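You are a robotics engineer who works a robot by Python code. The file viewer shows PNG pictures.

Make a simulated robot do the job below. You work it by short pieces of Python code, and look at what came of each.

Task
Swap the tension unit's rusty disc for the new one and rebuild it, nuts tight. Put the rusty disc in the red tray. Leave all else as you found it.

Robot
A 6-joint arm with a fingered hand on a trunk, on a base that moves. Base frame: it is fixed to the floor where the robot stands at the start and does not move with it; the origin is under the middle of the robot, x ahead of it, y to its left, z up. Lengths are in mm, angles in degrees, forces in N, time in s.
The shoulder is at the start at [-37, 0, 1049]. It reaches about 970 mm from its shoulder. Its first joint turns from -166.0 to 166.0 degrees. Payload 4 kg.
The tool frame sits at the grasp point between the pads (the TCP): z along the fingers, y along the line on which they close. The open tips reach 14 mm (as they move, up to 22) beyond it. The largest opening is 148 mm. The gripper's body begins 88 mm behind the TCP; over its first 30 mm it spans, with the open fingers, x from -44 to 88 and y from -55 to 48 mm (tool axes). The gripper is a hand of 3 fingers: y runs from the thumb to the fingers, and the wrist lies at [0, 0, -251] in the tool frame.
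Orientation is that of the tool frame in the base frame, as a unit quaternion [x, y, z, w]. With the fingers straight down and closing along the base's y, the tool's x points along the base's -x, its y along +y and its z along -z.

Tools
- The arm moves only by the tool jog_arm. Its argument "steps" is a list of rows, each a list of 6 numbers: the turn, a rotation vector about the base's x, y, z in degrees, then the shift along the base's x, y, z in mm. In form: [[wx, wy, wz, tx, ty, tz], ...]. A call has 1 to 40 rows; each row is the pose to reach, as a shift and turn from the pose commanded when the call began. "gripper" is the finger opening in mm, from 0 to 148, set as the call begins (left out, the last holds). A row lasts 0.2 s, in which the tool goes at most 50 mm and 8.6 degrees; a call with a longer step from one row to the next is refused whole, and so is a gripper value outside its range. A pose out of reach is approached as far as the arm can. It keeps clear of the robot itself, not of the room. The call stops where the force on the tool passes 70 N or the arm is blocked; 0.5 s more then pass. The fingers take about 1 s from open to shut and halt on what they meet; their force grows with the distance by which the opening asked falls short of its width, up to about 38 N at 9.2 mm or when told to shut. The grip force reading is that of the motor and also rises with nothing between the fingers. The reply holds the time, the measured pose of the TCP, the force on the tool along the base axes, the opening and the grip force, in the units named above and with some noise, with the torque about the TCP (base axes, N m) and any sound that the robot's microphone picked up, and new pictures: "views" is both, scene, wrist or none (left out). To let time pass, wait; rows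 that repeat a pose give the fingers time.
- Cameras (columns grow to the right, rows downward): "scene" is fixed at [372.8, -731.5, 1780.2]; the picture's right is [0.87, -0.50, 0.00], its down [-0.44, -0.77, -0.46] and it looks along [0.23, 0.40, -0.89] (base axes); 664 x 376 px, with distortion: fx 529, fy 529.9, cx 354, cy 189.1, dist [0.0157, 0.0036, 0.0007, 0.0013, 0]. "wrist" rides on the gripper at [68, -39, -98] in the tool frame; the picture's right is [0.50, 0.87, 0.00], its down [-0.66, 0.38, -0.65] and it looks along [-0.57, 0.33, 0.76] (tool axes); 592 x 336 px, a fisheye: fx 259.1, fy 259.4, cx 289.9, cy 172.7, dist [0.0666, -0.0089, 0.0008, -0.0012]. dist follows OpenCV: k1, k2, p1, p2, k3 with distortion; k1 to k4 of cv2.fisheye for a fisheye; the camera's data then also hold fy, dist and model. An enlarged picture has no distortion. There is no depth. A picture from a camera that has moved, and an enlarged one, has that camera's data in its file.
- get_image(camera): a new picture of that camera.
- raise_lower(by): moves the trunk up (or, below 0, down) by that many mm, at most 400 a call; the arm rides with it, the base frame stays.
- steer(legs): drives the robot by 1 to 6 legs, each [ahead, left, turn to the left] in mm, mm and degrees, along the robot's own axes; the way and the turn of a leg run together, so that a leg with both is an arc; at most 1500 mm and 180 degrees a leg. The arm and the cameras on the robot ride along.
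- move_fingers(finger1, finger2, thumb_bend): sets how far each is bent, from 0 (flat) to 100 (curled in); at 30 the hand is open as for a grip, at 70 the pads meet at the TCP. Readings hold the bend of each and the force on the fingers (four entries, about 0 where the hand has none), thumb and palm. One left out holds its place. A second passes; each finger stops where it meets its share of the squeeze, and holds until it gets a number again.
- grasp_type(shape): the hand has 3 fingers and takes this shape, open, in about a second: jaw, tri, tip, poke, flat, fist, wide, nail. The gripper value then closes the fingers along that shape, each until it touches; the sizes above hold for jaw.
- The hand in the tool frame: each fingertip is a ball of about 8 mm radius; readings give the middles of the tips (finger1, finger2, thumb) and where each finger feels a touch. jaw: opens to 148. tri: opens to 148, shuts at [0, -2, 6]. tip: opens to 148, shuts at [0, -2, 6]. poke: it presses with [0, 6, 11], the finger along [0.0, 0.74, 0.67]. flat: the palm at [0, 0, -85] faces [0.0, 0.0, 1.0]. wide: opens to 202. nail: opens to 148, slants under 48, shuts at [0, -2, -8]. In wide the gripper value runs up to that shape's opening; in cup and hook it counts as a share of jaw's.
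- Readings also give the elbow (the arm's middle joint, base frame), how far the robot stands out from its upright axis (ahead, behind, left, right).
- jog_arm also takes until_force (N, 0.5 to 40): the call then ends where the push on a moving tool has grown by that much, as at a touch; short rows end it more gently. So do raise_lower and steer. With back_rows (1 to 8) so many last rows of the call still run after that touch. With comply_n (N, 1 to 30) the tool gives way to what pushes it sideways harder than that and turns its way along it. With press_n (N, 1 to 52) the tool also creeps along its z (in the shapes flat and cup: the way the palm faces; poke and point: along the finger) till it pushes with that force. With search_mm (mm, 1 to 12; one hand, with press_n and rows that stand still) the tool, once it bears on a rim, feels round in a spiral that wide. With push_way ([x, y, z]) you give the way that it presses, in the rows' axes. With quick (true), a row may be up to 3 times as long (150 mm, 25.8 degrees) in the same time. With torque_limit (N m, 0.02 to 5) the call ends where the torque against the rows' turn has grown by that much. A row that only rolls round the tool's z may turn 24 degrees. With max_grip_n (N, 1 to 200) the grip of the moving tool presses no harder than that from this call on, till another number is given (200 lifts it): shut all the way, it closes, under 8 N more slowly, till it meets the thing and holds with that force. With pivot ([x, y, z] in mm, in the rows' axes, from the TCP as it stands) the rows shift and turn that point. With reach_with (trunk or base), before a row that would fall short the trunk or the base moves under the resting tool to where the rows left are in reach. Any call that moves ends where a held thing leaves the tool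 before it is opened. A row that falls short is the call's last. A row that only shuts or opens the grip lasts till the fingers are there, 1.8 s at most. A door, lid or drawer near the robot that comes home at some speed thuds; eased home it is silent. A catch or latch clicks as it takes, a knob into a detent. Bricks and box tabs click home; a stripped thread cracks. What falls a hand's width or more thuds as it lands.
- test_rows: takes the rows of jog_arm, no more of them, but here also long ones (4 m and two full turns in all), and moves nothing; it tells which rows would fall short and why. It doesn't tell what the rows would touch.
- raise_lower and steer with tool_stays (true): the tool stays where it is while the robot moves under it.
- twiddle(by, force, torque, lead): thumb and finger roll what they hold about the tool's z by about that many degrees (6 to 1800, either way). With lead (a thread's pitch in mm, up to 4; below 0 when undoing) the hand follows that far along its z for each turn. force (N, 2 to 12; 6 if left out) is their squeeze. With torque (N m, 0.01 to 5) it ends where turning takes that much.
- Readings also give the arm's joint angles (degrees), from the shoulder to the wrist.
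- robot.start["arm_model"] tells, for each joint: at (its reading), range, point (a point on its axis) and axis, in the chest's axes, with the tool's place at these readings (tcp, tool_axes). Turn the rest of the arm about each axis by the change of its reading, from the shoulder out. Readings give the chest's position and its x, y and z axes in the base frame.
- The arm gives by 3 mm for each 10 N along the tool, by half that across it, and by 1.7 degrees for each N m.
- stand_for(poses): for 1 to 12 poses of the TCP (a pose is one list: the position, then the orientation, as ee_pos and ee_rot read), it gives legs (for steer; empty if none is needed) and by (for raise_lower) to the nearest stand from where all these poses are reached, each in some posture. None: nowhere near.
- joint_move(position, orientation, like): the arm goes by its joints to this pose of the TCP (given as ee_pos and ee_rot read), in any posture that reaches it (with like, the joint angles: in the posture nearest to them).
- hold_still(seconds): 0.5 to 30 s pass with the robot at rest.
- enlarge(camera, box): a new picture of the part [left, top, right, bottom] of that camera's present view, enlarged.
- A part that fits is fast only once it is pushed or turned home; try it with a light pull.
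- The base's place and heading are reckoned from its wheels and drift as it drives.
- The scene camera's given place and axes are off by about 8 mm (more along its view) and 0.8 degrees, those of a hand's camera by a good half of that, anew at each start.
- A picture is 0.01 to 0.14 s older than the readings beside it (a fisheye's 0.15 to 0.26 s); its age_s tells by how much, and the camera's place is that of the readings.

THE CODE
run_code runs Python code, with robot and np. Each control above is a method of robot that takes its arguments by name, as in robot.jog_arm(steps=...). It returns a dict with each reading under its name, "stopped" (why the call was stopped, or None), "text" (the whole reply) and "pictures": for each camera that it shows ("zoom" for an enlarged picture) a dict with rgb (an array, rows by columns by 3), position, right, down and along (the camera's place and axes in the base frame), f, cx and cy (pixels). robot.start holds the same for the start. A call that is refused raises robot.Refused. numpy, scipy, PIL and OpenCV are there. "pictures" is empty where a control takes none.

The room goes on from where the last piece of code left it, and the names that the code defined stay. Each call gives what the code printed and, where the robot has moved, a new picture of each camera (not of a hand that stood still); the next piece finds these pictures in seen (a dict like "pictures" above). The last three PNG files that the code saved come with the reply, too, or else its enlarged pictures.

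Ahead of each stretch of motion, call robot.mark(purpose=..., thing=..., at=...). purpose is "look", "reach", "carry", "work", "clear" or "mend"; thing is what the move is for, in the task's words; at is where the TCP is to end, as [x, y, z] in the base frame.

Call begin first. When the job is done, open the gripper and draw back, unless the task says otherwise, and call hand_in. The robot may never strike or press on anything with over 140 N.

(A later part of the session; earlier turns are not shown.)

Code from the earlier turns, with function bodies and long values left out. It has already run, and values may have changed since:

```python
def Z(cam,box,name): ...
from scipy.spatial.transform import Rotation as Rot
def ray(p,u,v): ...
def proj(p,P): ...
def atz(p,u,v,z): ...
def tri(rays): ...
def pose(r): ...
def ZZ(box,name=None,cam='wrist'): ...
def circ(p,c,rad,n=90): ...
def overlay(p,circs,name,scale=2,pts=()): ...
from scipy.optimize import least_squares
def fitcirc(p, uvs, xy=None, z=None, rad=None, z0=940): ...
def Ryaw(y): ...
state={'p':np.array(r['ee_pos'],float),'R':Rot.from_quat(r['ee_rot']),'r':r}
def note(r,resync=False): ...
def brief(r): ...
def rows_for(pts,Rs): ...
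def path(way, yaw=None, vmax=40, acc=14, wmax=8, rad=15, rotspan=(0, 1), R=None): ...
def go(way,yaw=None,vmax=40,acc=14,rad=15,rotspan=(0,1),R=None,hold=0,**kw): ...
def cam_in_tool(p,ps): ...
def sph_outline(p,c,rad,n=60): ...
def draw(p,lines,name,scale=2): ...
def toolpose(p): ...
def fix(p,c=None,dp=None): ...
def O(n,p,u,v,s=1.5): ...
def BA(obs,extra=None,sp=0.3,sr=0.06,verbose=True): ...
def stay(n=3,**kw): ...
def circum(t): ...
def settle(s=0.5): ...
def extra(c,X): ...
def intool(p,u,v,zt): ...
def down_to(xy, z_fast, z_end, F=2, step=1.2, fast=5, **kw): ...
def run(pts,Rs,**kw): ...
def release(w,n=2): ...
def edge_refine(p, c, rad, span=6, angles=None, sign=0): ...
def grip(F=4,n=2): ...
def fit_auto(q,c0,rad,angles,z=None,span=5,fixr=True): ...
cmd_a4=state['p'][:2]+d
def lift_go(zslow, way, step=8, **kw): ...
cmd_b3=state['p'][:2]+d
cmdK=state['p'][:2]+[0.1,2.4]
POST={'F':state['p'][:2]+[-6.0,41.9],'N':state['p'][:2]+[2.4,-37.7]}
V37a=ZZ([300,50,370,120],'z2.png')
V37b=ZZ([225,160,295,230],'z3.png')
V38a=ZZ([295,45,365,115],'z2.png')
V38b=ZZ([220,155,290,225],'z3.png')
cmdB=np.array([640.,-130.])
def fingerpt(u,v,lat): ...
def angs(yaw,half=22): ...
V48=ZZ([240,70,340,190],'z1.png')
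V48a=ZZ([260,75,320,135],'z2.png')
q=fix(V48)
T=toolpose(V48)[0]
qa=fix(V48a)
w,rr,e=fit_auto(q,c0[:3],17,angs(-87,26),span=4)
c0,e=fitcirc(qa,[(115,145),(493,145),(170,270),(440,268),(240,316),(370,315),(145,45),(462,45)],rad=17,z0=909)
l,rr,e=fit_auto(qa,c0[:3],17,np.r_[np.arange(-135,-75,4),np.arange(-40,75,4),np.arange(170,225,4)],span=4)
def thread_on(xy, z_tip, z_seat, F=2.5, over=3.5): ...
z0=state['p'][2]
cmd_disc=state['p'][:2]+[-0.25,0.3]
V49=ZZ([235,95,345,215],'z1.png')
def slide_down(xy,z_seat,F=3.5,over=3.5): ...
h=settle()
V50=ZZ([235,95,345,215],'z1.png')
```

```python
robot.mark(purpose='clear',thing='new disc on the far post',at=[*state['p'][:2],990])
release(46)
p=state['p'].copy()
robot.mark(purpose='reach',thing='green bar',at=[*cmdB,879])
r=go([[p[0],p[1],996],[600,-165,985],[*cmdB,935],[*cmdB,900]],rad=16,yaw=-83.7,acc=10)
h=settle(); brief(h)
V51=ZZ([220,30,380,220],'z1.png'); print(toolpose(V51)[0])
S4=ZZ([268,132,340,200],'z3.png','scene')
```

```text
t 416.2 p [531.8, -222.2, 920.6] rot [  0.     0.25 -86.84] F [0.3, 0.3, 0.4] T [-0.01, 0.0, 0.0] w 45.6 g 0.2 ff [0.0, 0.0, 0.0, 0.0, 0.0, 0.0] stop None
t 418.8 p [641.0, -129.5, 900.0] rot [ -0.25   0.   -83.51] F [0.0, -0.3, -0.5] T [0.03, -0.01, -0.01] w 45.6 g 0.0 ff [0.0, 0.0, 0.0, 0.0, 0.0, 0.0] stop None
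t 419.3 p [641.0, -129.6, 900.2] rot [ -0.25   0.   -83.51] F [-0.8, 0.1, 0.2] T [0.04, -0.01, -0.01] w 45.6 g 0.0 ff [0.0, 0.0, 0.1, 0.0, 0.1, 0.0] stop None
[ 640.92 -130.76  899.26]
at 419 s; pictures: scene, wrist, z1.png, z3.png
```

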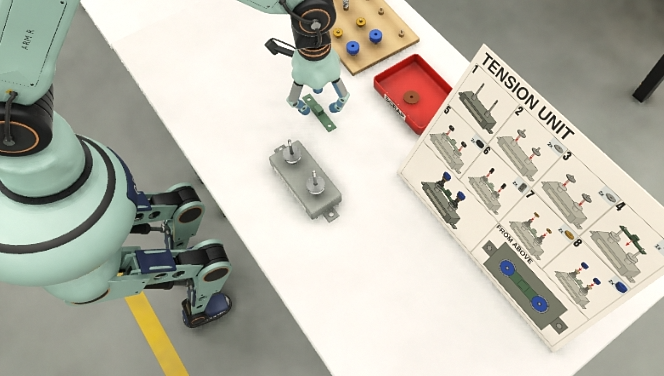

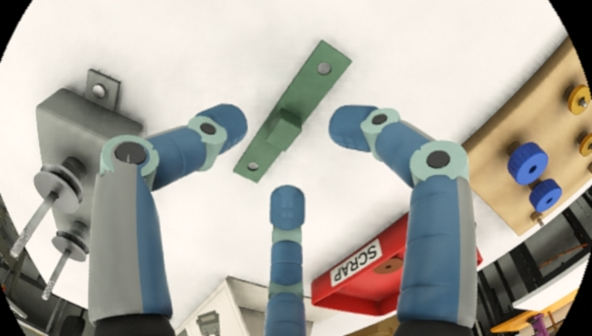

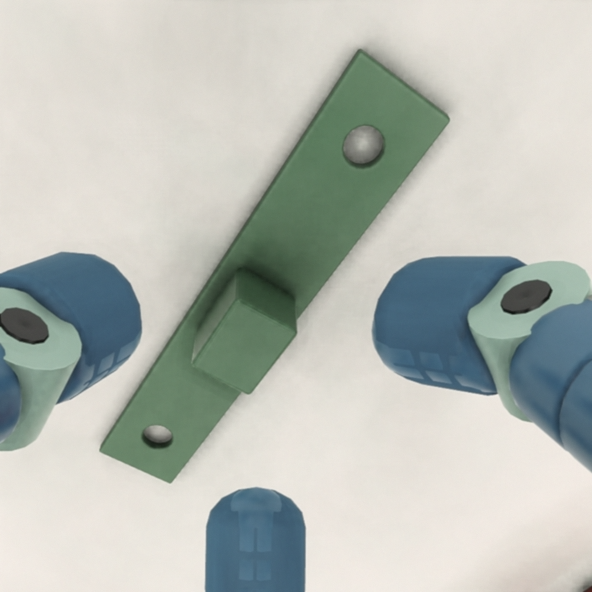

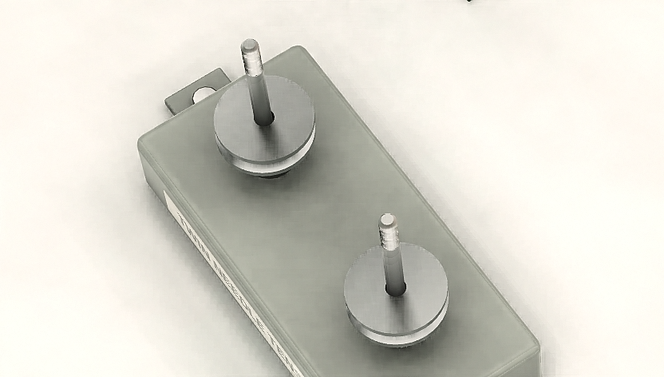

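```python
from scipy.optimize import brentq
def two(qa,ua,qb,ub,T,L=80):
    f=lambda z: np.linalg.norm(atz(qa,*ua,z)-atz(qb,*ub,z))-L
    z=brentq(f,T[2]-120,T[2]+50); a=atz(qa,*ua,z)-T;b=atz(qb,*ub,z)-T
    return a,b,(a+b)/2,np.degrees(np.arctan2(*(a-b)[1::-1]))
print('on posts ',two(fix(V37a),(230,287),fix(V37b),(232,244),toolpose(V37a)[0]))
print('lifted   ',two(fix(V38a),(281,338),fix(V38b),(266,275),toolpose(V38a)[0]))
q=fix(V51); T=toolpose(V51)[0]
a,b,m,ang=two(q,(363.5,146),q,(157.5,437),T); print('now',a,b,m,ang)
```

```text
on posts  (array([ -6.66,  39.47, -14.91]), array([  1.72, -40.09, -14.91]), array([ -2.47,  -0.31, -14.91]), np.float64(96.01171140574753))
lifted    (array([ -5.16,  39.17, -16.13]), array([  1.15, -40.58, -16.13]), array([ -2.01,  -0.71, -16.13]), np.float64(94.52217761057054))
now [ -5.92  39.07 -35.88] [  0.16 -40.7  -35.88] [ -2.88  -0.82 -35.88] 94.35663195718246
at 419 s; pictures: none, as the robot has not moved
```

```python
r=go([state['p']+[-0.7,-0.3,-20.2]],vmax=8,acc=5,gripper=34)
r=grip(6)
V52=ZZ([220,30,380,220],'z2.png')
assert 13<r['gripper_width']<21
robot.mark(purpose='carry',thing='green bar onto both posts',at=[*cmdK,935.5])
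p=state['p'].copy()
r=lift_go(895,[[p[0],p[1],950],[585,-215,1008],[cmdK[0]+0.5,cmdK[1]-0.5,1008]],step=6,yaw=-82.1)
h=settle(); brief(h)
V53=ZZ([220,10,380,220],'z1.png'); print(toolpose(V53)[0])
```

```text
t 420.4 p [639.6, -129.5, 879.3] rot [ -0.13   0.   -83.51] F [-0.2, -0.6, -0.4] T [-0.01, 0.01, 0.0] w 33.8 g 0.0 ff [0.0, 0.0, 0.1, 0.0, 0.1, 0.1] stop None
t 421.9 p [639.5, -129.6, 878.2] rot [ -0.13   0.   -83.51] F [-0.5, 0.7, 0.2] T [-0.03, -0.03, 0.0] w 16.0 g 6.5 ff [5.3, 5.1, 0.0, 0.0, 5.5, 0.0] stop None
 tips [[14.3, 8.5, 6.6], [-14.1, 8.7, 5.1], [0.2, -13.9, 6.0]] centre (array([0.05, 1.83]), np.float64(15.731370131262148)) touch [[7.9, 5.4, 6.6], [-10.1, 5.6, 5.1], [-0.1, -9.6, 6.4]]
t 424.8 p [539.1, -260.5, 1005.5] rot [  0.25   0.13 -82.05] F [0.3, -0.7, -0.4] T [-0.01, 0.02, -0.02] w 15.9 g 6.1 ff [4.7, 4.7, 0.0, 0.0, 4.7, 0.0] stop None
t 425.3 p [539.2, -260.4, 1005.6] rot [  0.25   0.13 -82.05] F [0.2, -0.4, -0.2] T [0.01, 0.02, -0.02] w 15.9 g 5.7 ff [4.6, 4.8, 0.0, 0.1, 4.9, 0.0] stop None
[ 539.45 -261.87 1007.18]
at 425 s; pictures: scene, wrist, z2.png, z1.png
```

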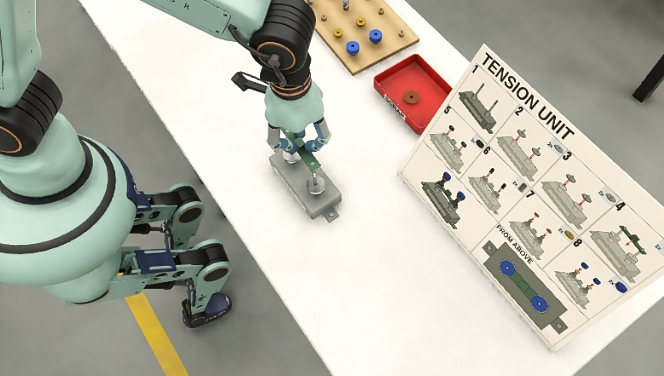

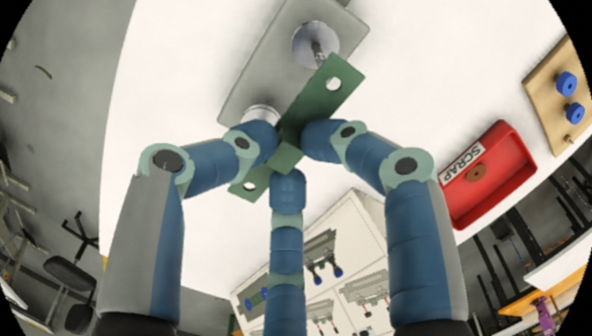

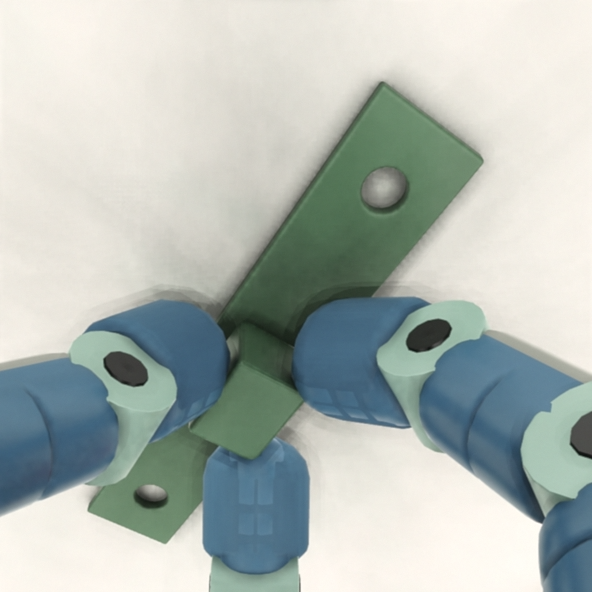

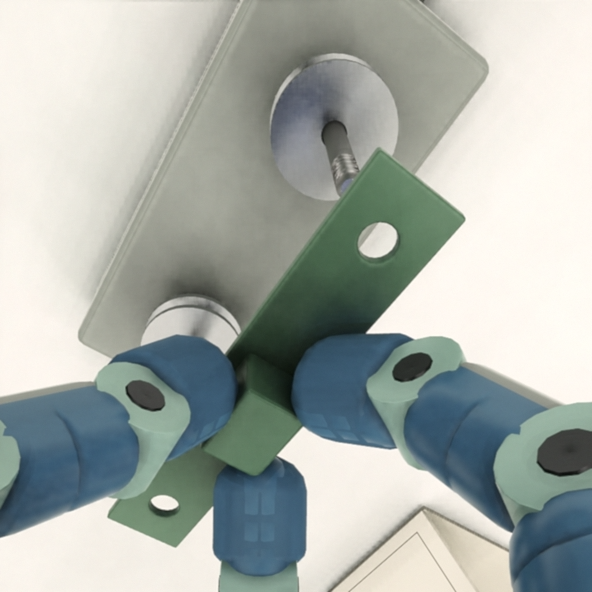

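```python
V53a=ZZ([285,15,375,105],'z1.png'); V53b=ZZ([220,155,290,225],'z2.png'); V53c=ZZ([210,80,285,155],'z3.png')
```

```text
at 425 s; pictures: z1.png, z2.png, z3.png
```

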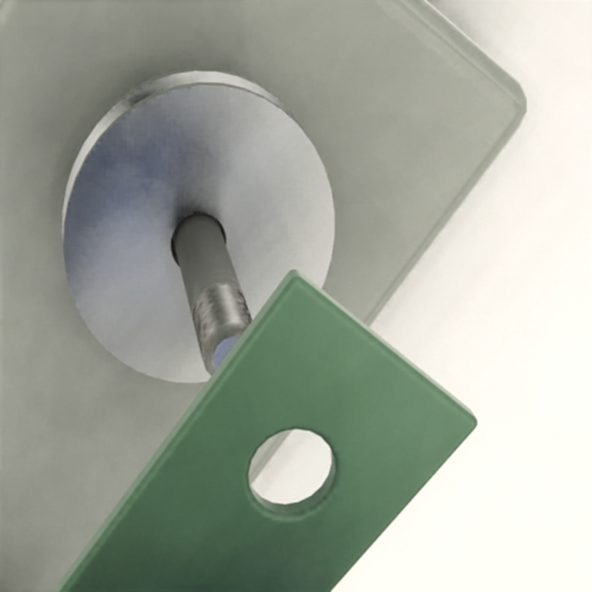

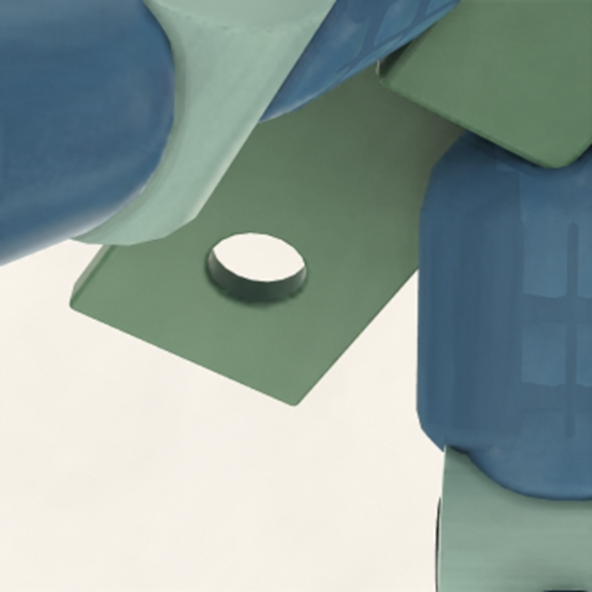

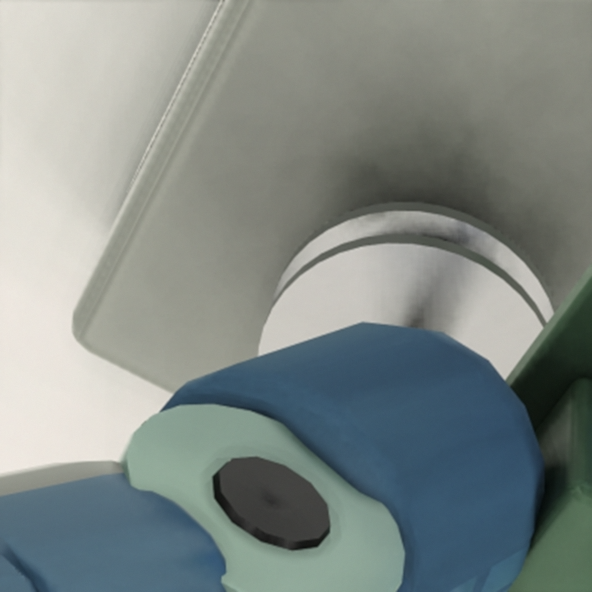

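```python
T=toolpose(V53)[0]; qa,qb,qc=fix(V53a),fix(V53b),fix(V53c)
def barfit(items,T,dims=None):
    def model(x):
        l,w_=x[6:8] if dims is None else dims
        Rm=Rot.from_euler('ZYX',[x[3],x[4],x[5]],degrees=True)
        pts={'hF':[40,0,0],'hN':[-40,0,0],'F1':[l,w_,0],'F2':[l,-w_,0],'N1':[-l,w_,0],'N2':[-l,-w_,0]}
        return {k:T+x[:3]+Rm.apply(v) for k,v in pts.items()}
    def res(x):
        M=model(x); return np.concatenate([(proj(q,M[k])-uv)*(1 if k[0]=='h' else 0.6) for k,q,uv in items])
    s=least_squares(res,[-2,0,-15,95,0,0]+([52,10] if dims is None else []))
    M=model(s.x); return s.x,M['hF']-T,M['hN']-T,np.abs(s.fun).max()
a,b=fix(V38a),fix(V38b)
print(barfit([('hF',a,(281,338)),('F1',a,(273,58)),('F2',a,(538,262)),('hN',b,(266,275)),('N1',b,(84,315)),('N2',b,(312,413))],toolpose(V38a)[0]))
x,hF,hN,e=barfit([('hF',qa,(292,474)),('F1',qa,(293,272)),('F2',qa,(478,422)),('hN',qb,(256,269)),('N1',qb,(70,305)),('N2',qb,(297,405))],T)
print(x,hF,hN,e)
print(two(qa,(292,474),qb,(256,269),T))
c0,e=fitcirc(qa,[(64,245),(200,83),(335,215),(190,383),(105,133),(305,132),(95,335)],rad=17,z0=917)
w,rr,e=fit_auto(qa,c0[:3],17,np.arange(10,290,5),span=3); print('far disc',w-T,e)
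print('far hole',atz(qa,199,243,w[2])-T,'tip',atz(qa,229,354,w[2]+46)-T)
c1,e=fitcirc(qc,[(258,350),(290,284),(340,254),(400,243),(470,259),(520,293),(546,325)],z=w[2]); print('near disc',c1[:3]-T,c1[3],e)
print(np.degrees(np.arctan2(*(w-c1[:3])[1::-1])),np.linalg.norm(w-c1[:3]))
```

```text
(array([ -2.38,  -0.33, -15.13,  94.87,  -0.85,  -2.17,  51.82,   9.82]), array([ -5.78,  39.52, -14.53]), array([  1.01, -40.18, -15.72]), np.float64(2.129079676720244))
[ -2.2    0.12 -14.35  94.65  -1.55  -0.53  51.74   9.78] [ -5.44  39.98 -13.27] [  1.04 -39.73 -15.43] 1.4330767029023603
(array([ -4.2 ,  39.38, -16.18]), array([  1.34, -40.42, -16.18]), array([ -1.43,  -0.52, -16.18]), np.float64(93.96662368545792))
far disc [ -6.47  38.26 -90.07] 0.08342603074504851
far hole [ -6.25  38.28 -90.07] tip [ -7.16  38.53 -44.07]
near disc [  2.3  -41.26 -90.07] 17.3389112208539 0.10718696217816515
96.29180131873781 80.00202835964386
at 425 s; pictures: none, as the robot has not moved
```

```python
q=fix(V51)
print(barfit([('hF',q,(363.5,146)),('F1',q,(360.5,50.5)),('F2',q,(450,119)),('hN',q,(157.5,437)),('N1',q,(99.5,450)),('N2',q,(171,483))],toolpose(V51)[0]))
a,b=fix(V37a),fix(V37b)
print(barfit([('hF',a,(230,287)),('F1',a,(212,4)),('F2',a,(486,201)),('hN',b,(232,244)),('N1',b,(48,290)),('N2',b,(277,378))],toolpose(V37a)[0]))
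```

```text
(array([ -2.97,  -0.72, -35.65,  94.38,  -0.26,  -1.01,  51.68,   9.74]), array([ -6.02,  39.16, -35.47]), array([  0.09, -40.6 , -35.83]), np.float64(0.26949300114014246))
(array([ -2.71,  -0.17, -14.51,  96.13,  -0.35,  -0.35,  51.78,   9.76]), array([ -6.98,  39.6 , -14.27]), array([  1.56, -39.94, -14.76]), np.float64(2.469241139117571))
at 425 s; pictures: none, as the robot has not moved
```

```python
def thread_on(xy,z_tip,z_seat,F=3,over=3.5,R=None):
    p0=state['p']; Ra=state['R']; Rb=Ra if R is None else R; rv=(Rb*Ra.inv()).as_rotvec()
    def seg(a,b,st): 
        n=max(1,int(np.ceil((a-b)/st))); return list(np.linspace(a,b,n+1)[1:])
    z1=seg(p0[2],z_tip+4,5); zs=z1+seg(z_tip+4,z_tip-4,1.3)
    if z_tip-4>z_seat+4.5: zs+=seg(z_tip-4,z_seat+4,4.5)
    zs+=seg(zs[-1],z_seat-over,1.2)
    pts=[];Rs=[]
    for i,z in enumerate(zs):
        g=min(1,(i+1)/max(1,len(z1)-2)); pts.append([*(p0[:2]+(np.array(xy)-p0[:2])*g),z]); Rs.append(Rot.from_rotvec(rv*g)*Ra)
    r=run(pts,Rs,until_force=F)
    print('  tip at',round(z_tip,1),'seat at',round(z_seat,1),'now',r['ee_pos'][2]); return r
state['p'][2]=1006.8
z0=state['p'][2]
cmd_bar=state['p'][:2]+[-0.3,-1.35]
POST['F']=state['p'][:2]+[-6.6,38.4]; POST['N']=state['p'][:2]+[2.0,-41.2]
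r=thread_on(cmd_bar,z0-26.2,z0-72.7,R=Ryaw(-82.1+1.65))
h=settle(); brief(h)
V54=ZZ([220,40,380,240],'z1.png'); print(toolpose(V54)[0])
```

```text
t 429.2 p [538.9, -262.7, 964.0] rot [  0.12   0.   -80.51] F [0.9, 0.6, 1.4] T [0.0, -0.01, 0.02] w 16.5 g 6.6 ff [5.7, 5.5, 0.0, 0.0, 5.5, 0.1] stop stopped in row 17: the force on the tool changed by as much as was asked; the commanded pose now lies on the row's line, as far along as the tool got
  tip at 980.6 seat at 934.1 now 964.0
t 429.7 p [538.9, -262.7, 964.0] rot [  0.12   0.   -80.51] F [-0.6, 0.3, 1.4] T [0.0, 0.0, -0.05] w 16.5 g 6.0 ff [5.6, 5.6, 0.1, 0.0, 5.5, 0.1] stop None
[ 539.43 -263.61  965.47]
at 430 s; pictures: scene, wrist, z1.png
```

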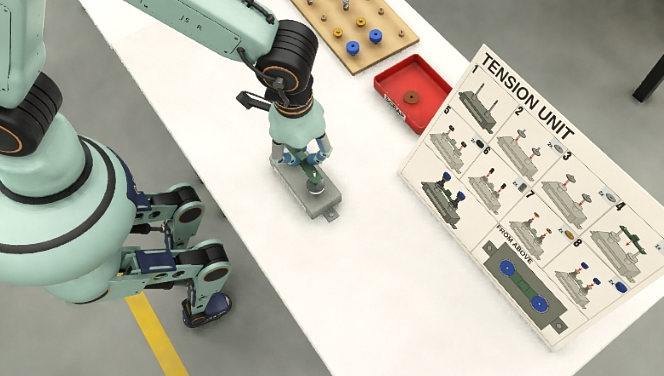

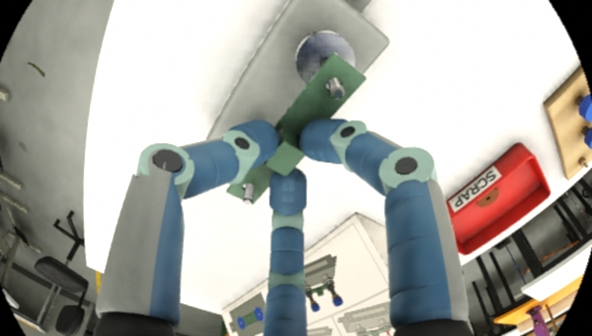

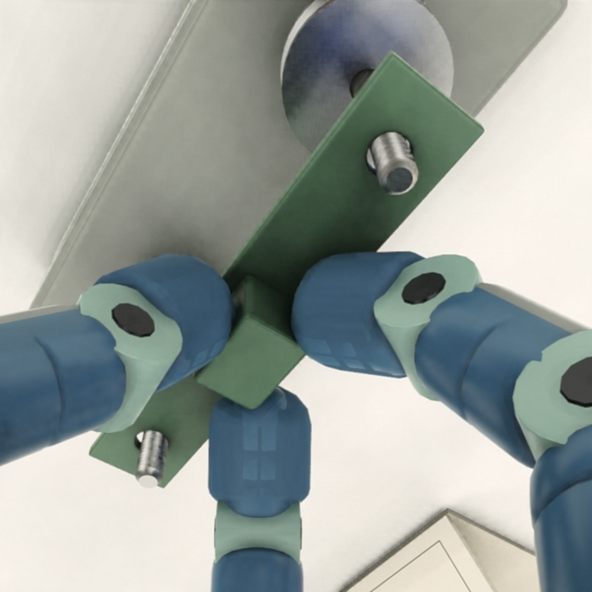

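```python
def slide_down(xy,z_seat,F=3.5,over=3.5,R=None):
    p0=state['p']
    def seg(a,b,st): 
        n=max(1,int(np.ceil((a-b)/st))); return list(np.linspace(a,b,n+1)[1:])
    zs=[p0[2]-0.5]+(seg(p0[2]-0.5,z_seat+4,4) if p0[2]>z_seat+5 else []); zs+=seg(zs[-1],z_seat-over,1.2)
    pts=[[xy[0],xy[1],z] for z in zs]
    return run(pts,[state['R'] if R is None else R]*len(pts),until_force=F)
r=slide_down(cmd_bar+[0.5,0.1],934.0,F=4,R=Ryaw(-82.1+1.65+0.3))
h=settle(); brief(h)
V55=ZZ([220,40,380,260],'z1.png'); print(toolpose(V55)[0])
```

```text
t 430.8 p [538.9, -262.5, 963.8] rot [  0.12   0.12 -80.02] F [0.1, 0.6, 0.7] T [0.01, 0.0, 0.0] w 16.5 g 6.0 ff [5.3, 5.6, 0.0, 0.0, 4.8, 0.0] stop stopped in row 3: the force on the tool changed by as much as was asked; the commanded pose now lies on the row's line, as far along as the tool got
t 431.3 p [538.9, -262.5, 963.9] rot [  0.12   0.12 -80.02] F [-0.3, 0.9, 0.0] T [-0.01, -0.02, 0.01] w 16.5 g 6.3 ff [5.4, 5.7, 0.1, 0.1, 4.9, 0.0] stop None
[ 540.51 -264.36  965.18]
at 431 s; pictures: scene, wrist, z1.png
```

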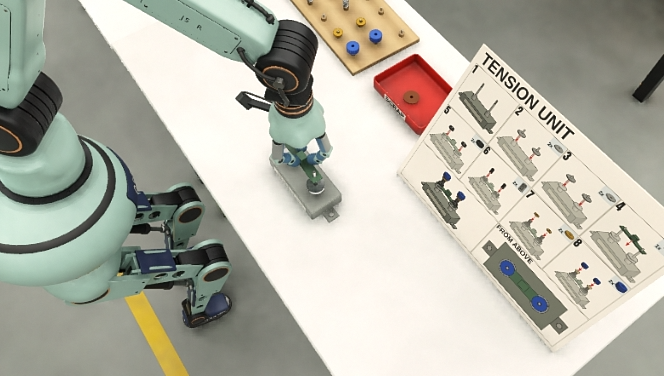

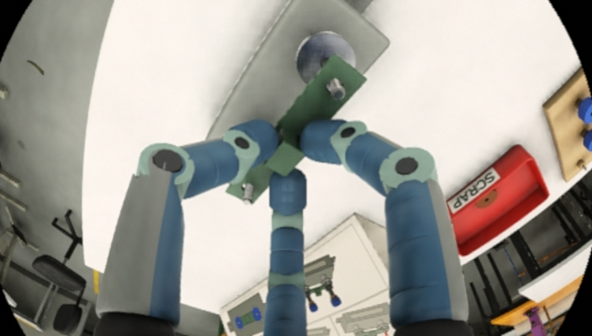

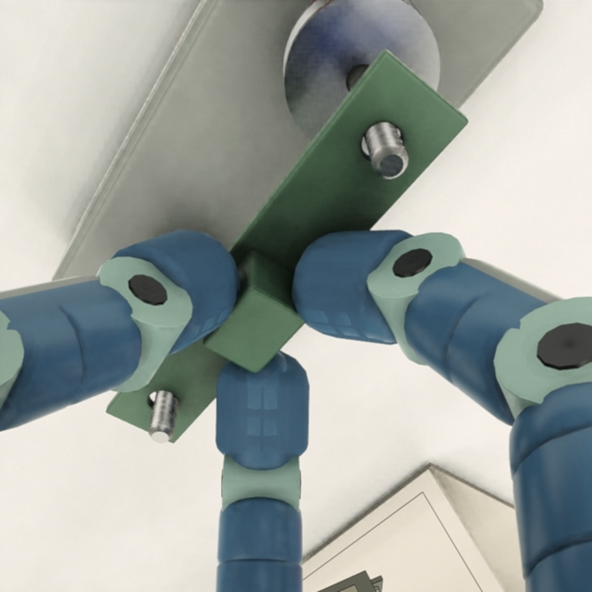

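```python
V55a=ZZ([305,50,375,120],'z1.png'); V55b=ZZ([220,160,280,220],'z2.png'); S5=ZZ([285,150,345,205],'z3.png','scene')
```

```text
at 431 s; pictures: z1.png, z2.png, z3.png
```

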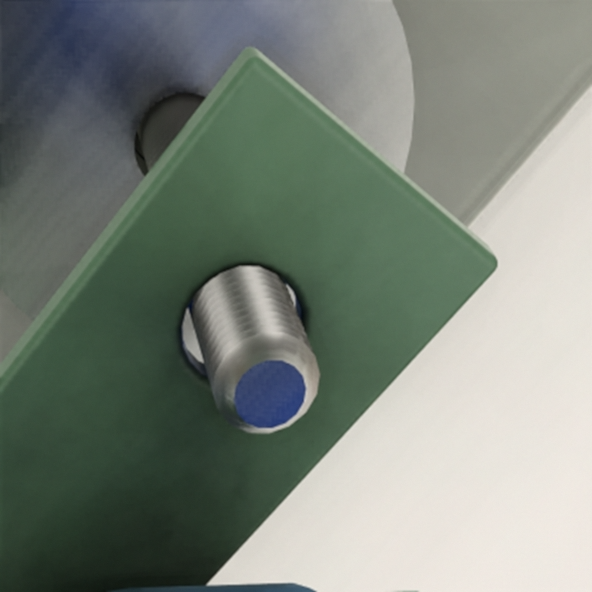

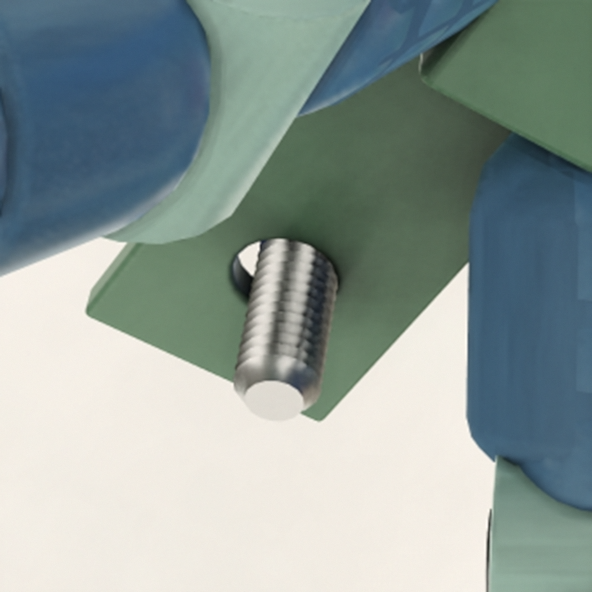

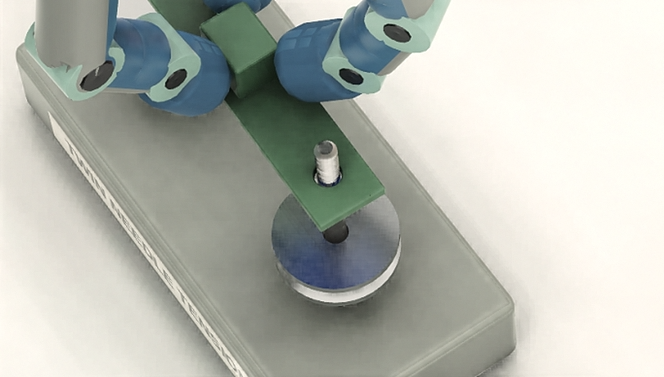

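```python
T=toolpose(V55a)[0]; qa,qb=fix(V55a),fix(V55b)
x,hF,hN,e=barfit([('hF',qa,(244,324)),('F1',qa,(251,49)),('F2',qa,(498,263)),('hN',qb,(285,274)),('N1',qb,(85,312)),('N2',qb,(319,422))],T,dims=(51.75,9.76))
print(x,hF,hN,e)
print('tips',two(qa,(270,394),qb,(274,401),T))
for dz in (-1,-2,-3): print(dz,atz(qa,270,394,T[2]+dz)-T,atz(qb,274,401,T[2]+dz)-T)
```

```text
[ -1.74  -0.22 -14.72  95.07  -0.02  -1.73] [ -5.28  39.62 -14.71] [  1.79 -40.06 -14.73] 1.809919860627724
tips (array([-5.93, 40.12, -2.56]), array([  2.43, -39.44,  -2.56]), array([-1.75,  0.34, -2.56]), np.float64(95.99454597998236))
-1 [-6.61 40.43 -1.  ] [  1.62 -37.9   -1.  ]
-2 [-6.17 40.23 -2.  ] [  2.14 -38.89  -2.  ]
-3 [-5.74 40.03 -3.  ] [  2.65 -39.88  -3.  ]
at 431 s; pictures: none, as the robot has not moved
```

```python
robot.mark(purpose='mend',thing='green bar caught on the posts',at=[*cmd_bar,935])
xy=cmd_bar+[0.5,0.1]+[0,0.8]; Rn=Ryaw(-82.1+1.65+0.3+1.2)
z=state['p'][2]
zs=[z+1.5,z+1.5,z+0.5,z-1,z-2.5,z-4]+list(np.linspace(z-8,938,6))+list(np.arange(936.8,930,-1.2))
r=run([[*xy,zz] for zz in zs],[Rn]*len(zs),until_force=4)
h=settle(); brief(h)
V56=ZZ([220,40,380,260],'z1.png'); print(toolpose(V56)[0])
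```

```text
t 435.6 p [540.1, -261.8, 933.2] rot [  0.12   0.25 -78.97] F [-0.2, 0.2, 1.6] T [0.01, 0.02, 0.01] w 17.2 g 5.8 ff [3.6, 5.9, 0.0, 0.1, 5.7, 0.0] stop stopped in row 18: the force on the tool changed by as much as was asked; the commanded pose now lies on the row's line, as far along as the tool got
t 436.1 p [540.1, -261.7, 933.2] rot [  0.12   0.25 -78.97] F [-0.6, 0.3, 0.8] T [-0.02, 0.02, 0.01] w 17.2 g 5.7 ff [3.5, 5.9, 0.0, 0.0, 5.6, 0.0] stop None
[ 540.4  -263.15  934.65]
at 436 s; pictures: scene, wrist, z1.png
```

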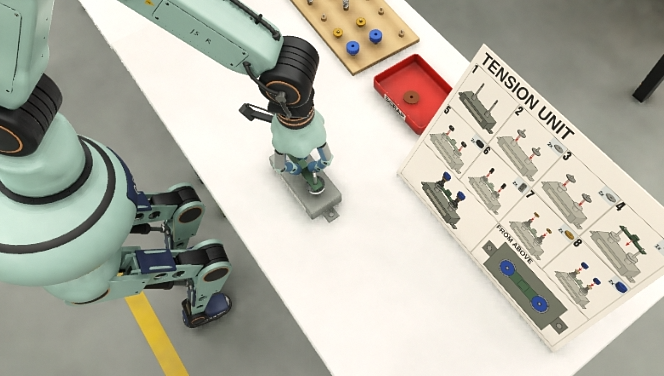

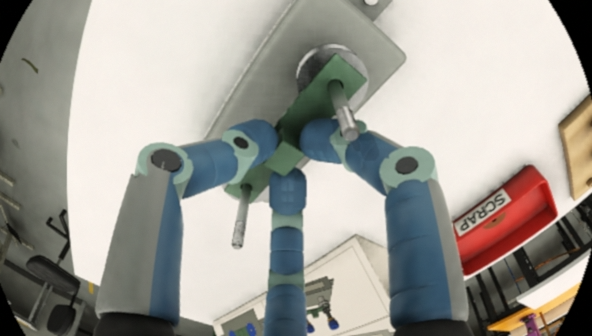

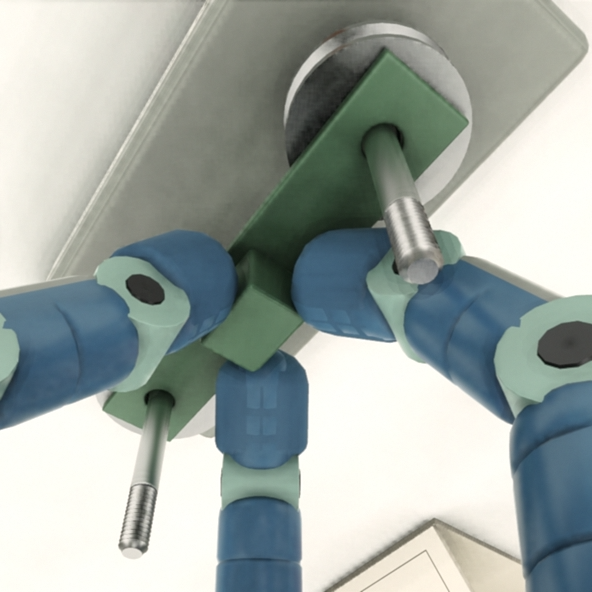

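```python
state['p'][2]=933.9
robot.mark(purpose='clear',thing='green bar on the discs',at=[*state['p'][:2],995])
release(36)
def fetch(thing,xy,z,yaw,wmin,wmax,F=4,**kw):
    robot.mark(purpose='reach',thing=thing,at=[*xy,z])
    p=state['p'].copy(); xy=np.array(xy,float)
    mid=p[:2]+(xy-p[:2])*0.3
    r=go([[p[0],p[1],1000],[*mid,1000],[*xy,948],[*xy,z+12],[*xy,z]],rad=16,yaw=yaw,rotspan=(0.2,0.8),acc=9,**kw)
    r=grip(F)
    assert wmin<r['gripper_width']<wmax
    return r
def to_post(thing,xy,zh,yaw,zlift,zend):
    robot.mark(purpose='carry',thing=thing,at=[*xy,zend])
    p=state['p'].copy(); xy=np.array(xy,float)
    mid=p[:2]+(xy-p[:2])*0.72
    r=lift_go(zlift,[[p[0],p[1],948],[*mid,zh+3],[*xy,zh]],step=5,yaw=yaw)
    h=settle(); brief(h); return h
r=fetch('far black spacer',cmd_a4+[1.0,1.0],892.3,-53.8,17,24)
V57=ZZ([235,95,345,205],'z2.png')
h=to_post('far spacer onto the far post',POST['F']+[0.0,-0.5],998,-53.8,908,931)
V58=ZZ([245,75,335,180],'z1.png'); print(toolpose(V58)[0],POST)
```

```text
t 437.2 p [540.2, -261.8, 932.8] rot [  0.12   0.25 -78.97] F [-0.5, -0.7, 0.5] T [0.0, 0.01, 0.01] w 35.9 g 0.0 ff [0.1, 0.1, 0.1, 0.1, 0.1, 0.0] stop None
t 441.7 p [757.5, 204.4, 892.6] rot [ -0.24   0.12 -53.74] F [0.5, 0.2, -0.1] T [-0.01, 0.0, 0.03] w 35.9 g 0.0 ff [0.1, 0.0, 0.1, 0.1, 0.1, 0.0] stop None
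t 442.9 p [757.6, 204.3, 892.3] rot [ -0.12   0.   -53.75] F [0.0, -0.2, 0.2] T [0.0, 0.01, 0.01] w 19.4 g 3.1 ff [3.0, 3.6, 0.2, 0.0, 3.4, 0.1] stop None
 tips [[16.4, 8.2, 6.5], [-14.4, 8.6, 6.5], [-0.2, -17.9, 5.9]] centre (array([ 0.89, -0.26]), np.float64(17.670757707862396)) touch [[9.8, 6.3, 6.0], [-9.9, 4.6, 5.5], [-0.2, -11.6, 6.1]]
t 447.3 p [532.4, -222.8, 998.2] rot [ -0.12   0.   -53.75] F [0.5, -0.5, 0.1] T [-0.04, -0.03, 0.0] w 20.0 g 4.0 ff [3.7, 4.4, 0.1, 0.0, 3.6, 0.0] stop None
t 447.8 p [532.5, -222.6, 998.2] rot [ -0.12   0.   -53.75] F [-0.4, -0.5, 0.2] T [0.02, 0.0, 0.0] w 20.0 g 3.7 ff [3.7, 4.4, 0.0, 0.1, 3.7, 0.0] stop None
[ 533.25 -224.84  998.79] {'F': array([ 533.1 , -223.65]), 'N': array([ 541.7 , -303.25]), 'F87': array([ 534.1 , -223.77])}
at 448 s; pictures: scene, wrist, z2.png, z1.png
```

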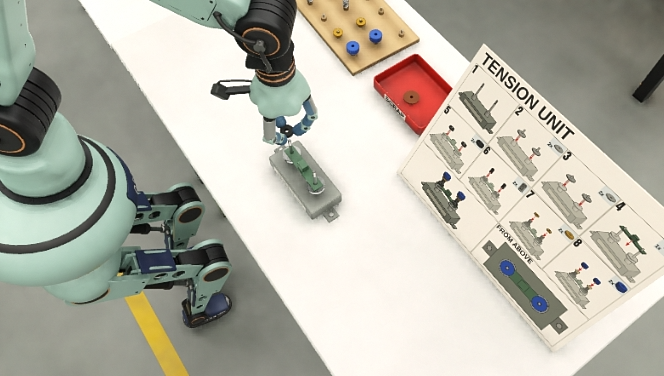

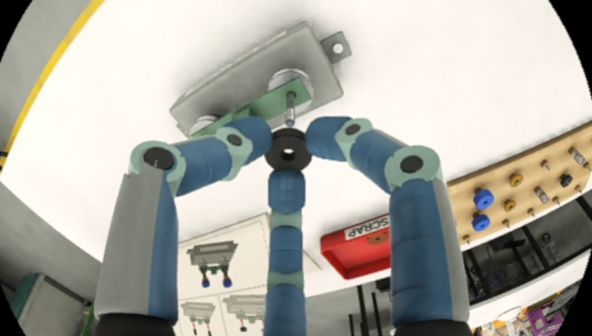

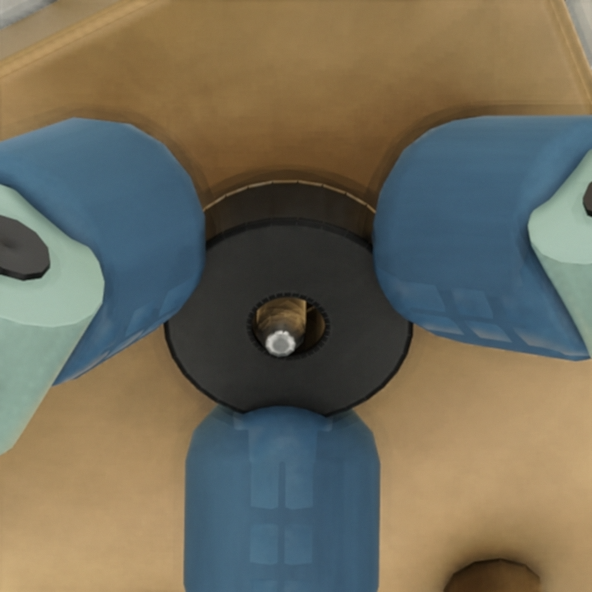

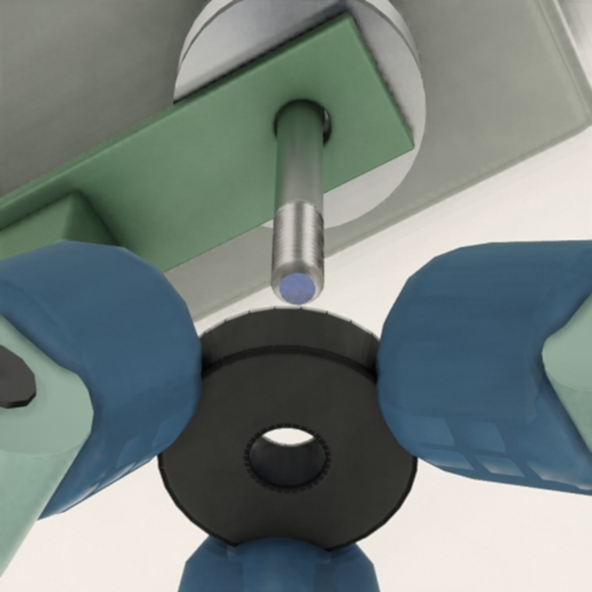

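```python
q=fix(V58); T=toolpose(V58)[0]
w,e=fitcirc(q,[(288,345),(158,455),(418,457),(205,535),(370,535),(215,365),(362,365)],rad=11.93,z0=993);print('spacer',w[:3]-T,e)
hc=atz(q,288,458,w[2]); print('hole',hc-T)
print('bottom edge',atz(q,289,308,w[2]-7)-T, (atz(q,289,308,w[2]-7)-T)[:2]+11.93*np.array([np.cos(np.radians(-23.8)),np.sin(np.radians(-23.8))]))
c0,e=fitcirc(q,[(175,100),(426,110),(400,185),(345,222),(200,35),(398,32)],rad=17,z0=917)
l,rr,e=fit_auto(q,c0[:3],17,np.r_[np.arange(-12,60,4),np.arange(-150,-120,4),np.arange(85,135,4),np.arange(180,215,4)],span=3); print('disc',l-T,e,c0[:3]-T)
for dz in (-35,-36,-37): print(dz,atz(q,297,288,T[2]+dz)-T)
```

```text
spacer [-1.37  0.92 -3.61] 0.17066950498249334
hole [-1.43  0.97 -3.61]
bottom edge [-11.93   5.5  -10.61] [-1.01  0.69]
disc [ -0.04   0.67 -81.1 ] 0.1377009154977653 [  1.14   0.46 -83.39]
-35 [ -0.52   1.15 -35.  ]
-36 [  0.01   0.92 -36.  ]
-37 [  0.54   0.68 -37.  ]
at 448 s; pictures: none, as the robot has not moved
```

```python
z0=state['p'][2]
cmd_sF=state['p'][:2]+[1.05,0.15]
r=thread_on(cmd_sF,z0-24.8,z0-67.8)
V59=ZZ([235,95,345,215],'z1.png'); print(toolpose(V59)[0])
```

```text
t 453.4 p [534.3, -222.5, 931.5] rot [ -0.24   0.   -53.75] F [0.3, -0.8, 1.2] T [0.03, -0.01, 0.01] w 19.7 g 3.2 ff [3.2, 3.8, 0.0, 0.1, 3.4, 0.0] stop stopped in row 26: the force on the tool changed by as much as was asked; the commanded pose now lies on the row's line, as far along as the tool got
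  tip at 973.2 seat at 930.2 now 931.5
[ 535.62 -224.47  932.39]
at 453 s; pictures: scene, wrist, z1.png
```

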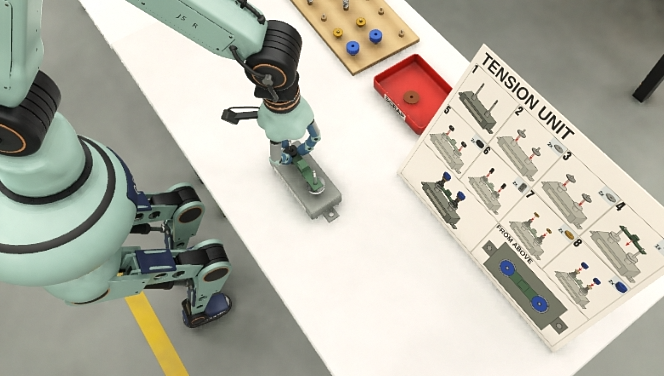

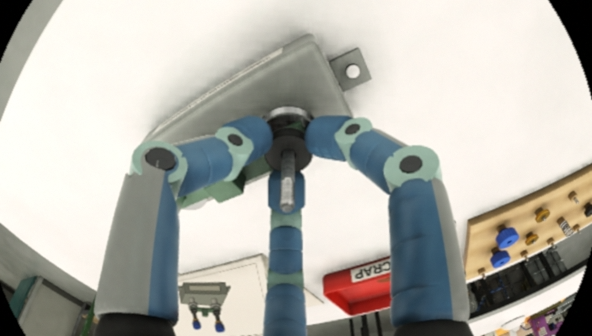

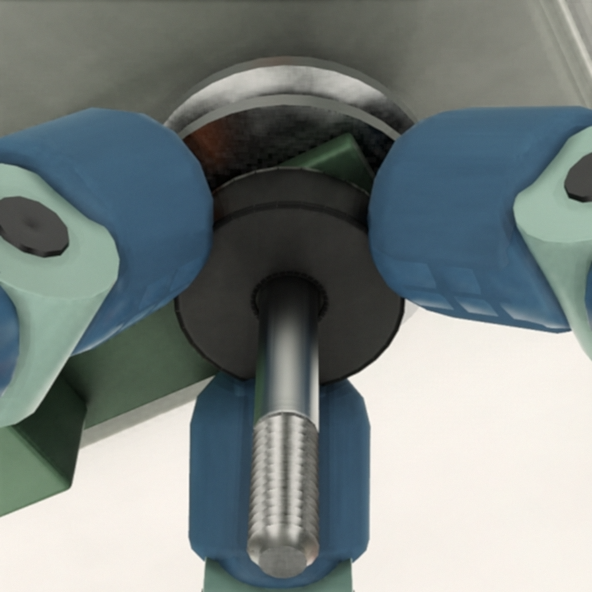

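```python
state['p'][2]=931.8
robot.mark(purpose='clear',thing='far spacer on the post',at=[*state['p'][:2],995])
release(36)
r=fetch('near black spacer',cmd_b3,892.2,-27,17,24)
V60=ZZ([235,95,345,205],'z2.png')
h=to_post('near spacer onto the near post',POST['N']+[0.5,-0.3],998,6.3,908,931)
V61=ZZ([245,65,335,180],'z1.png'); print(toolpose(V61)[0])
```

```text
t 454.9 p [534.3, -222.5, 931.4] rot [ -0.12   0.   -53.75] F [0.4, 0.3, 0.1] T [-0.02, -0.02, -0.01] w 35.4 g 0.1 ff [0.0, 0.0, 0.0, 0.1, 0.0, 0.0] stop None
t 458.9 p [822.3, 147.9, 891.1] rot [  0.12   0.35 -27.18] F [0.1, 0.1, 0.6] T [0.0, 0.01, 0.02] w 35.4 g 0.1 ff [0.1, 0.0, 0.1, 0.0, 0.1, 0.0] stop None
t 460.1 p [822.2, 148.0, 891.4] rot [  0.23   0.23 -27.18] F [0.5, -0.2, 0.6] T [0.0, 0.0, 0.01] w 21.0 g 4.1 ff [3.8, 3.8, 0.0, 0.1, 3.6, 0.0] stop None
 tips [[15.0, 8.8, 6.2], [-14.8, 8.3, 6.0], [0.0, -17.6, 5.1]] centre (array([ 0.25, -0.28]), np.float64(17.322147882703035)) touch [[9.4, 6.9, 5.5], [-11.4, 4.6, 6.2], [1.6, -12.5, 5.5]]
t 465.0 p [542.7, -302.4, 998.0] rot [-0.11  0.11  6.42] F [0.1, -0.6, 0.0] T [-0.01, 0.03, 0.03] w 20.4 g 4.2 ff [3.0, 3.5, 0.0, 0.0, 3.4, 0.1] stop None
t 465.5 p [542.5, -302.5, 998.0] rot [-0.23  0.11  6.42] F [-0.4, -0.3, -0.6] T [-0.01, 0.01, 0.02] w 20.4 g 4.5 ff [3.1, 3.4, 0.0, 0.0, 3.3, 0.0] stop None
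[ 543.58 -303.18  998.27]
at 465 s; pictures: scene, wrist, z2.png, z1.png
```

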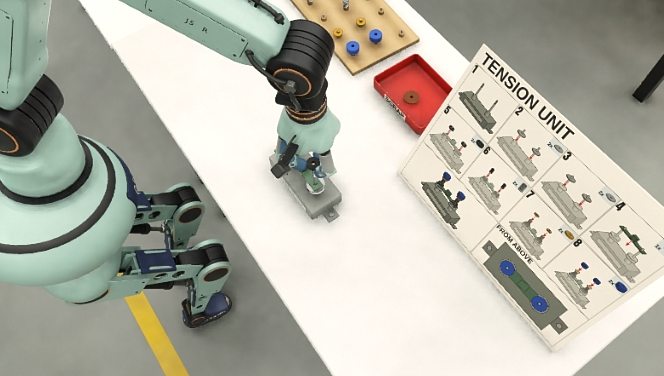

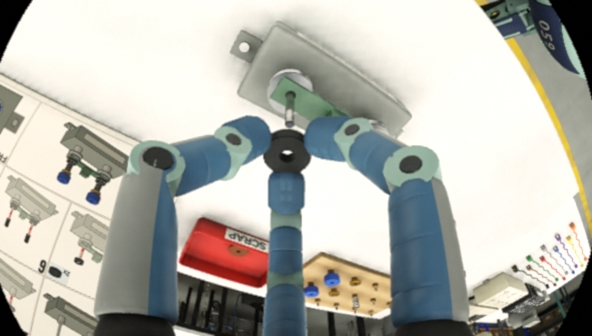

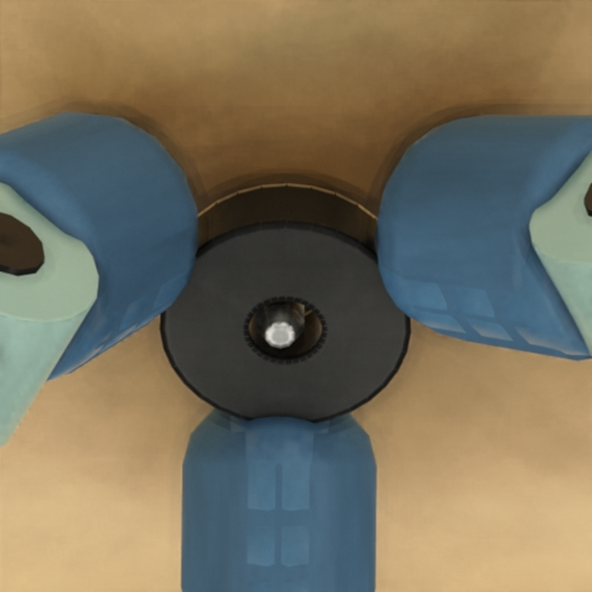

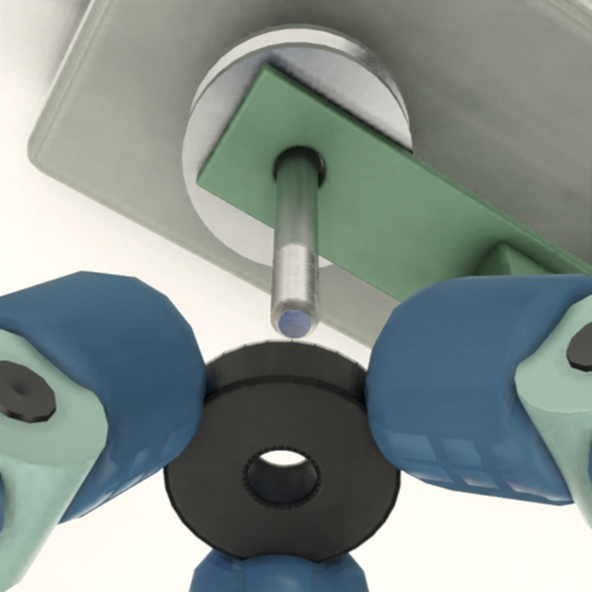

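```python
q=fix(V61); T=toolpose(V61)[0]
w,e=fitcirc(q,[(283,375),(164,475),(401,478),(206,549),(356,549),(215,393),(352,394)],rad=12,z0=993);print('spacer',w[:3]-T,e)
hc=atz(q,282,478,w[2]); print('hole',hc-T)
c0,e=fitcirc(q,[(182,160),(412,150),(200,215),(250,257),(215,78),(295,47),(375,78)],rad=17,z0=917); print('disc',c0[:3]-T,e)
for dz in (-35,-36,-37): print(dz,atz(q,295,323,T[2]+dz)-T)
d=(atz(q,295,323,T[2]-35.7)-hc)[:2]; print(d); assert np.linalg.norm(d)<2.5
z0=state['p'][2]
cmd_sN=state['p'][:2]+d
r=thread_on(cmd_sN,z0-24.5,z0-67.3)
V62=ZZ([235,95,345,215],'z1.png'); print(toolpose(V62)[0])
```

```text
spacer [-0.97 -1.13 -2.59] 0.2521571763080228
hole [-1.04 -1.18 -2.59]
disc [  0.07   0.78 -82.57] 0.150374475567709
-35 [ -0.61   0.44 -35.  ]
-36 [ -0.14   0.79 -36.  ]
-37 [  0.33   1.13 -37.  ]
[0.76 1.87]
t 469.3 p [543.5, -301.4, 957.0] rot [-0.23  0.11  6.42] F [0.3, -0.2, -1.4] T [-0.04, -0.01, -0.02] w 20.2 g 3.6 ff [1.9, 3.3, 0.0, 0.1, 3.6, 0.0] stop stopped in row 17: the force on the tool changed by as much as was asked; the commanded pose now lies on the row's line, as far along as the tool got
  tip at 973.5 seat at 930.7 now 957.0
[ 544.54 -302.64  958.57]
at 469 s; pictures: scene, wrist, z1.png
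```

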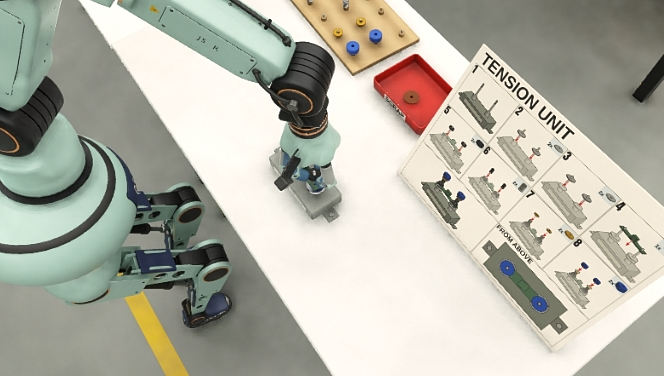

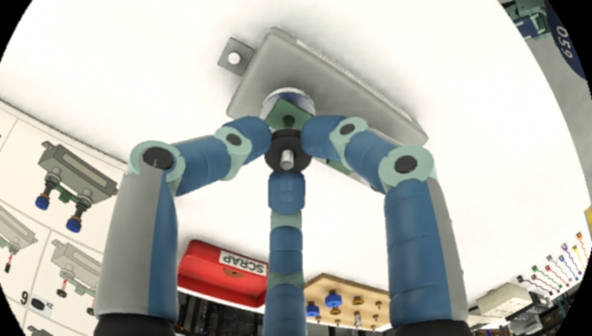

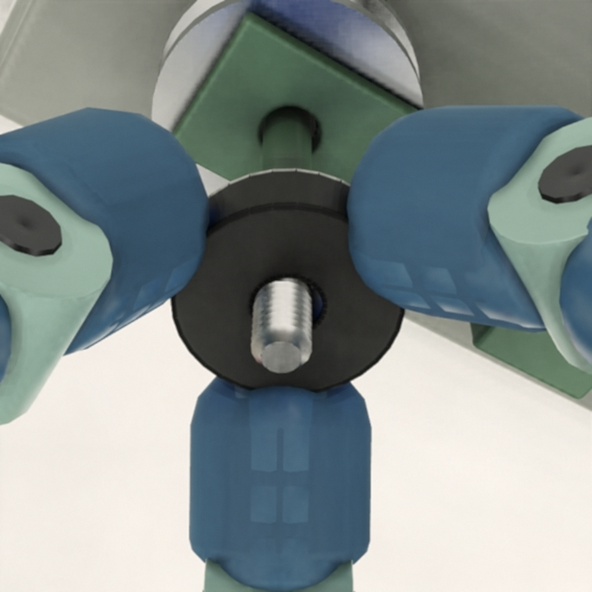

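```python
def free_and_down(xy,z_seat,F=3.5):
    z=state['p'][2]
    zs=[z+1.2,z+1.0,z-0.5,z-2,z-4]+list(np.linspace(z-8,z_seat+4,max(2,int((z-8-z_seat-4)/4)+2)))+list(np.arange(z_seat+2.8,z_seat-4,-1.2))
    return run([[*xy,zz] for zz in zs],[state['R']]*len(zs),until_force=F)
cmd_sN=cmd_sN+[0.0,-1.0]
r=free_and_down(cmd_sN,930.7)
V62=ZZ([235,95,345,215],'z1.png'); print(toolpose(V62)[0])
```

```text
t 471.1 p [543.6, -302.7, 955.9] rot [-0.23  0.11  6.42] F [0.4, 0.1, 2.6] T [-0.03, -0.04, 0.01] w 22.0 g 3.9 ff [1.8, 3.1, 0.0, 0.0, 3.4, 0.0] stop stopped in row 6: the force on the tool changed by as much as was asked; the commanded pose now lies on the row's line, as far along as the tool got
[ 543.33 -302.82  956.16]
at 471 s; pictures: scene, wrist, z1.png
```

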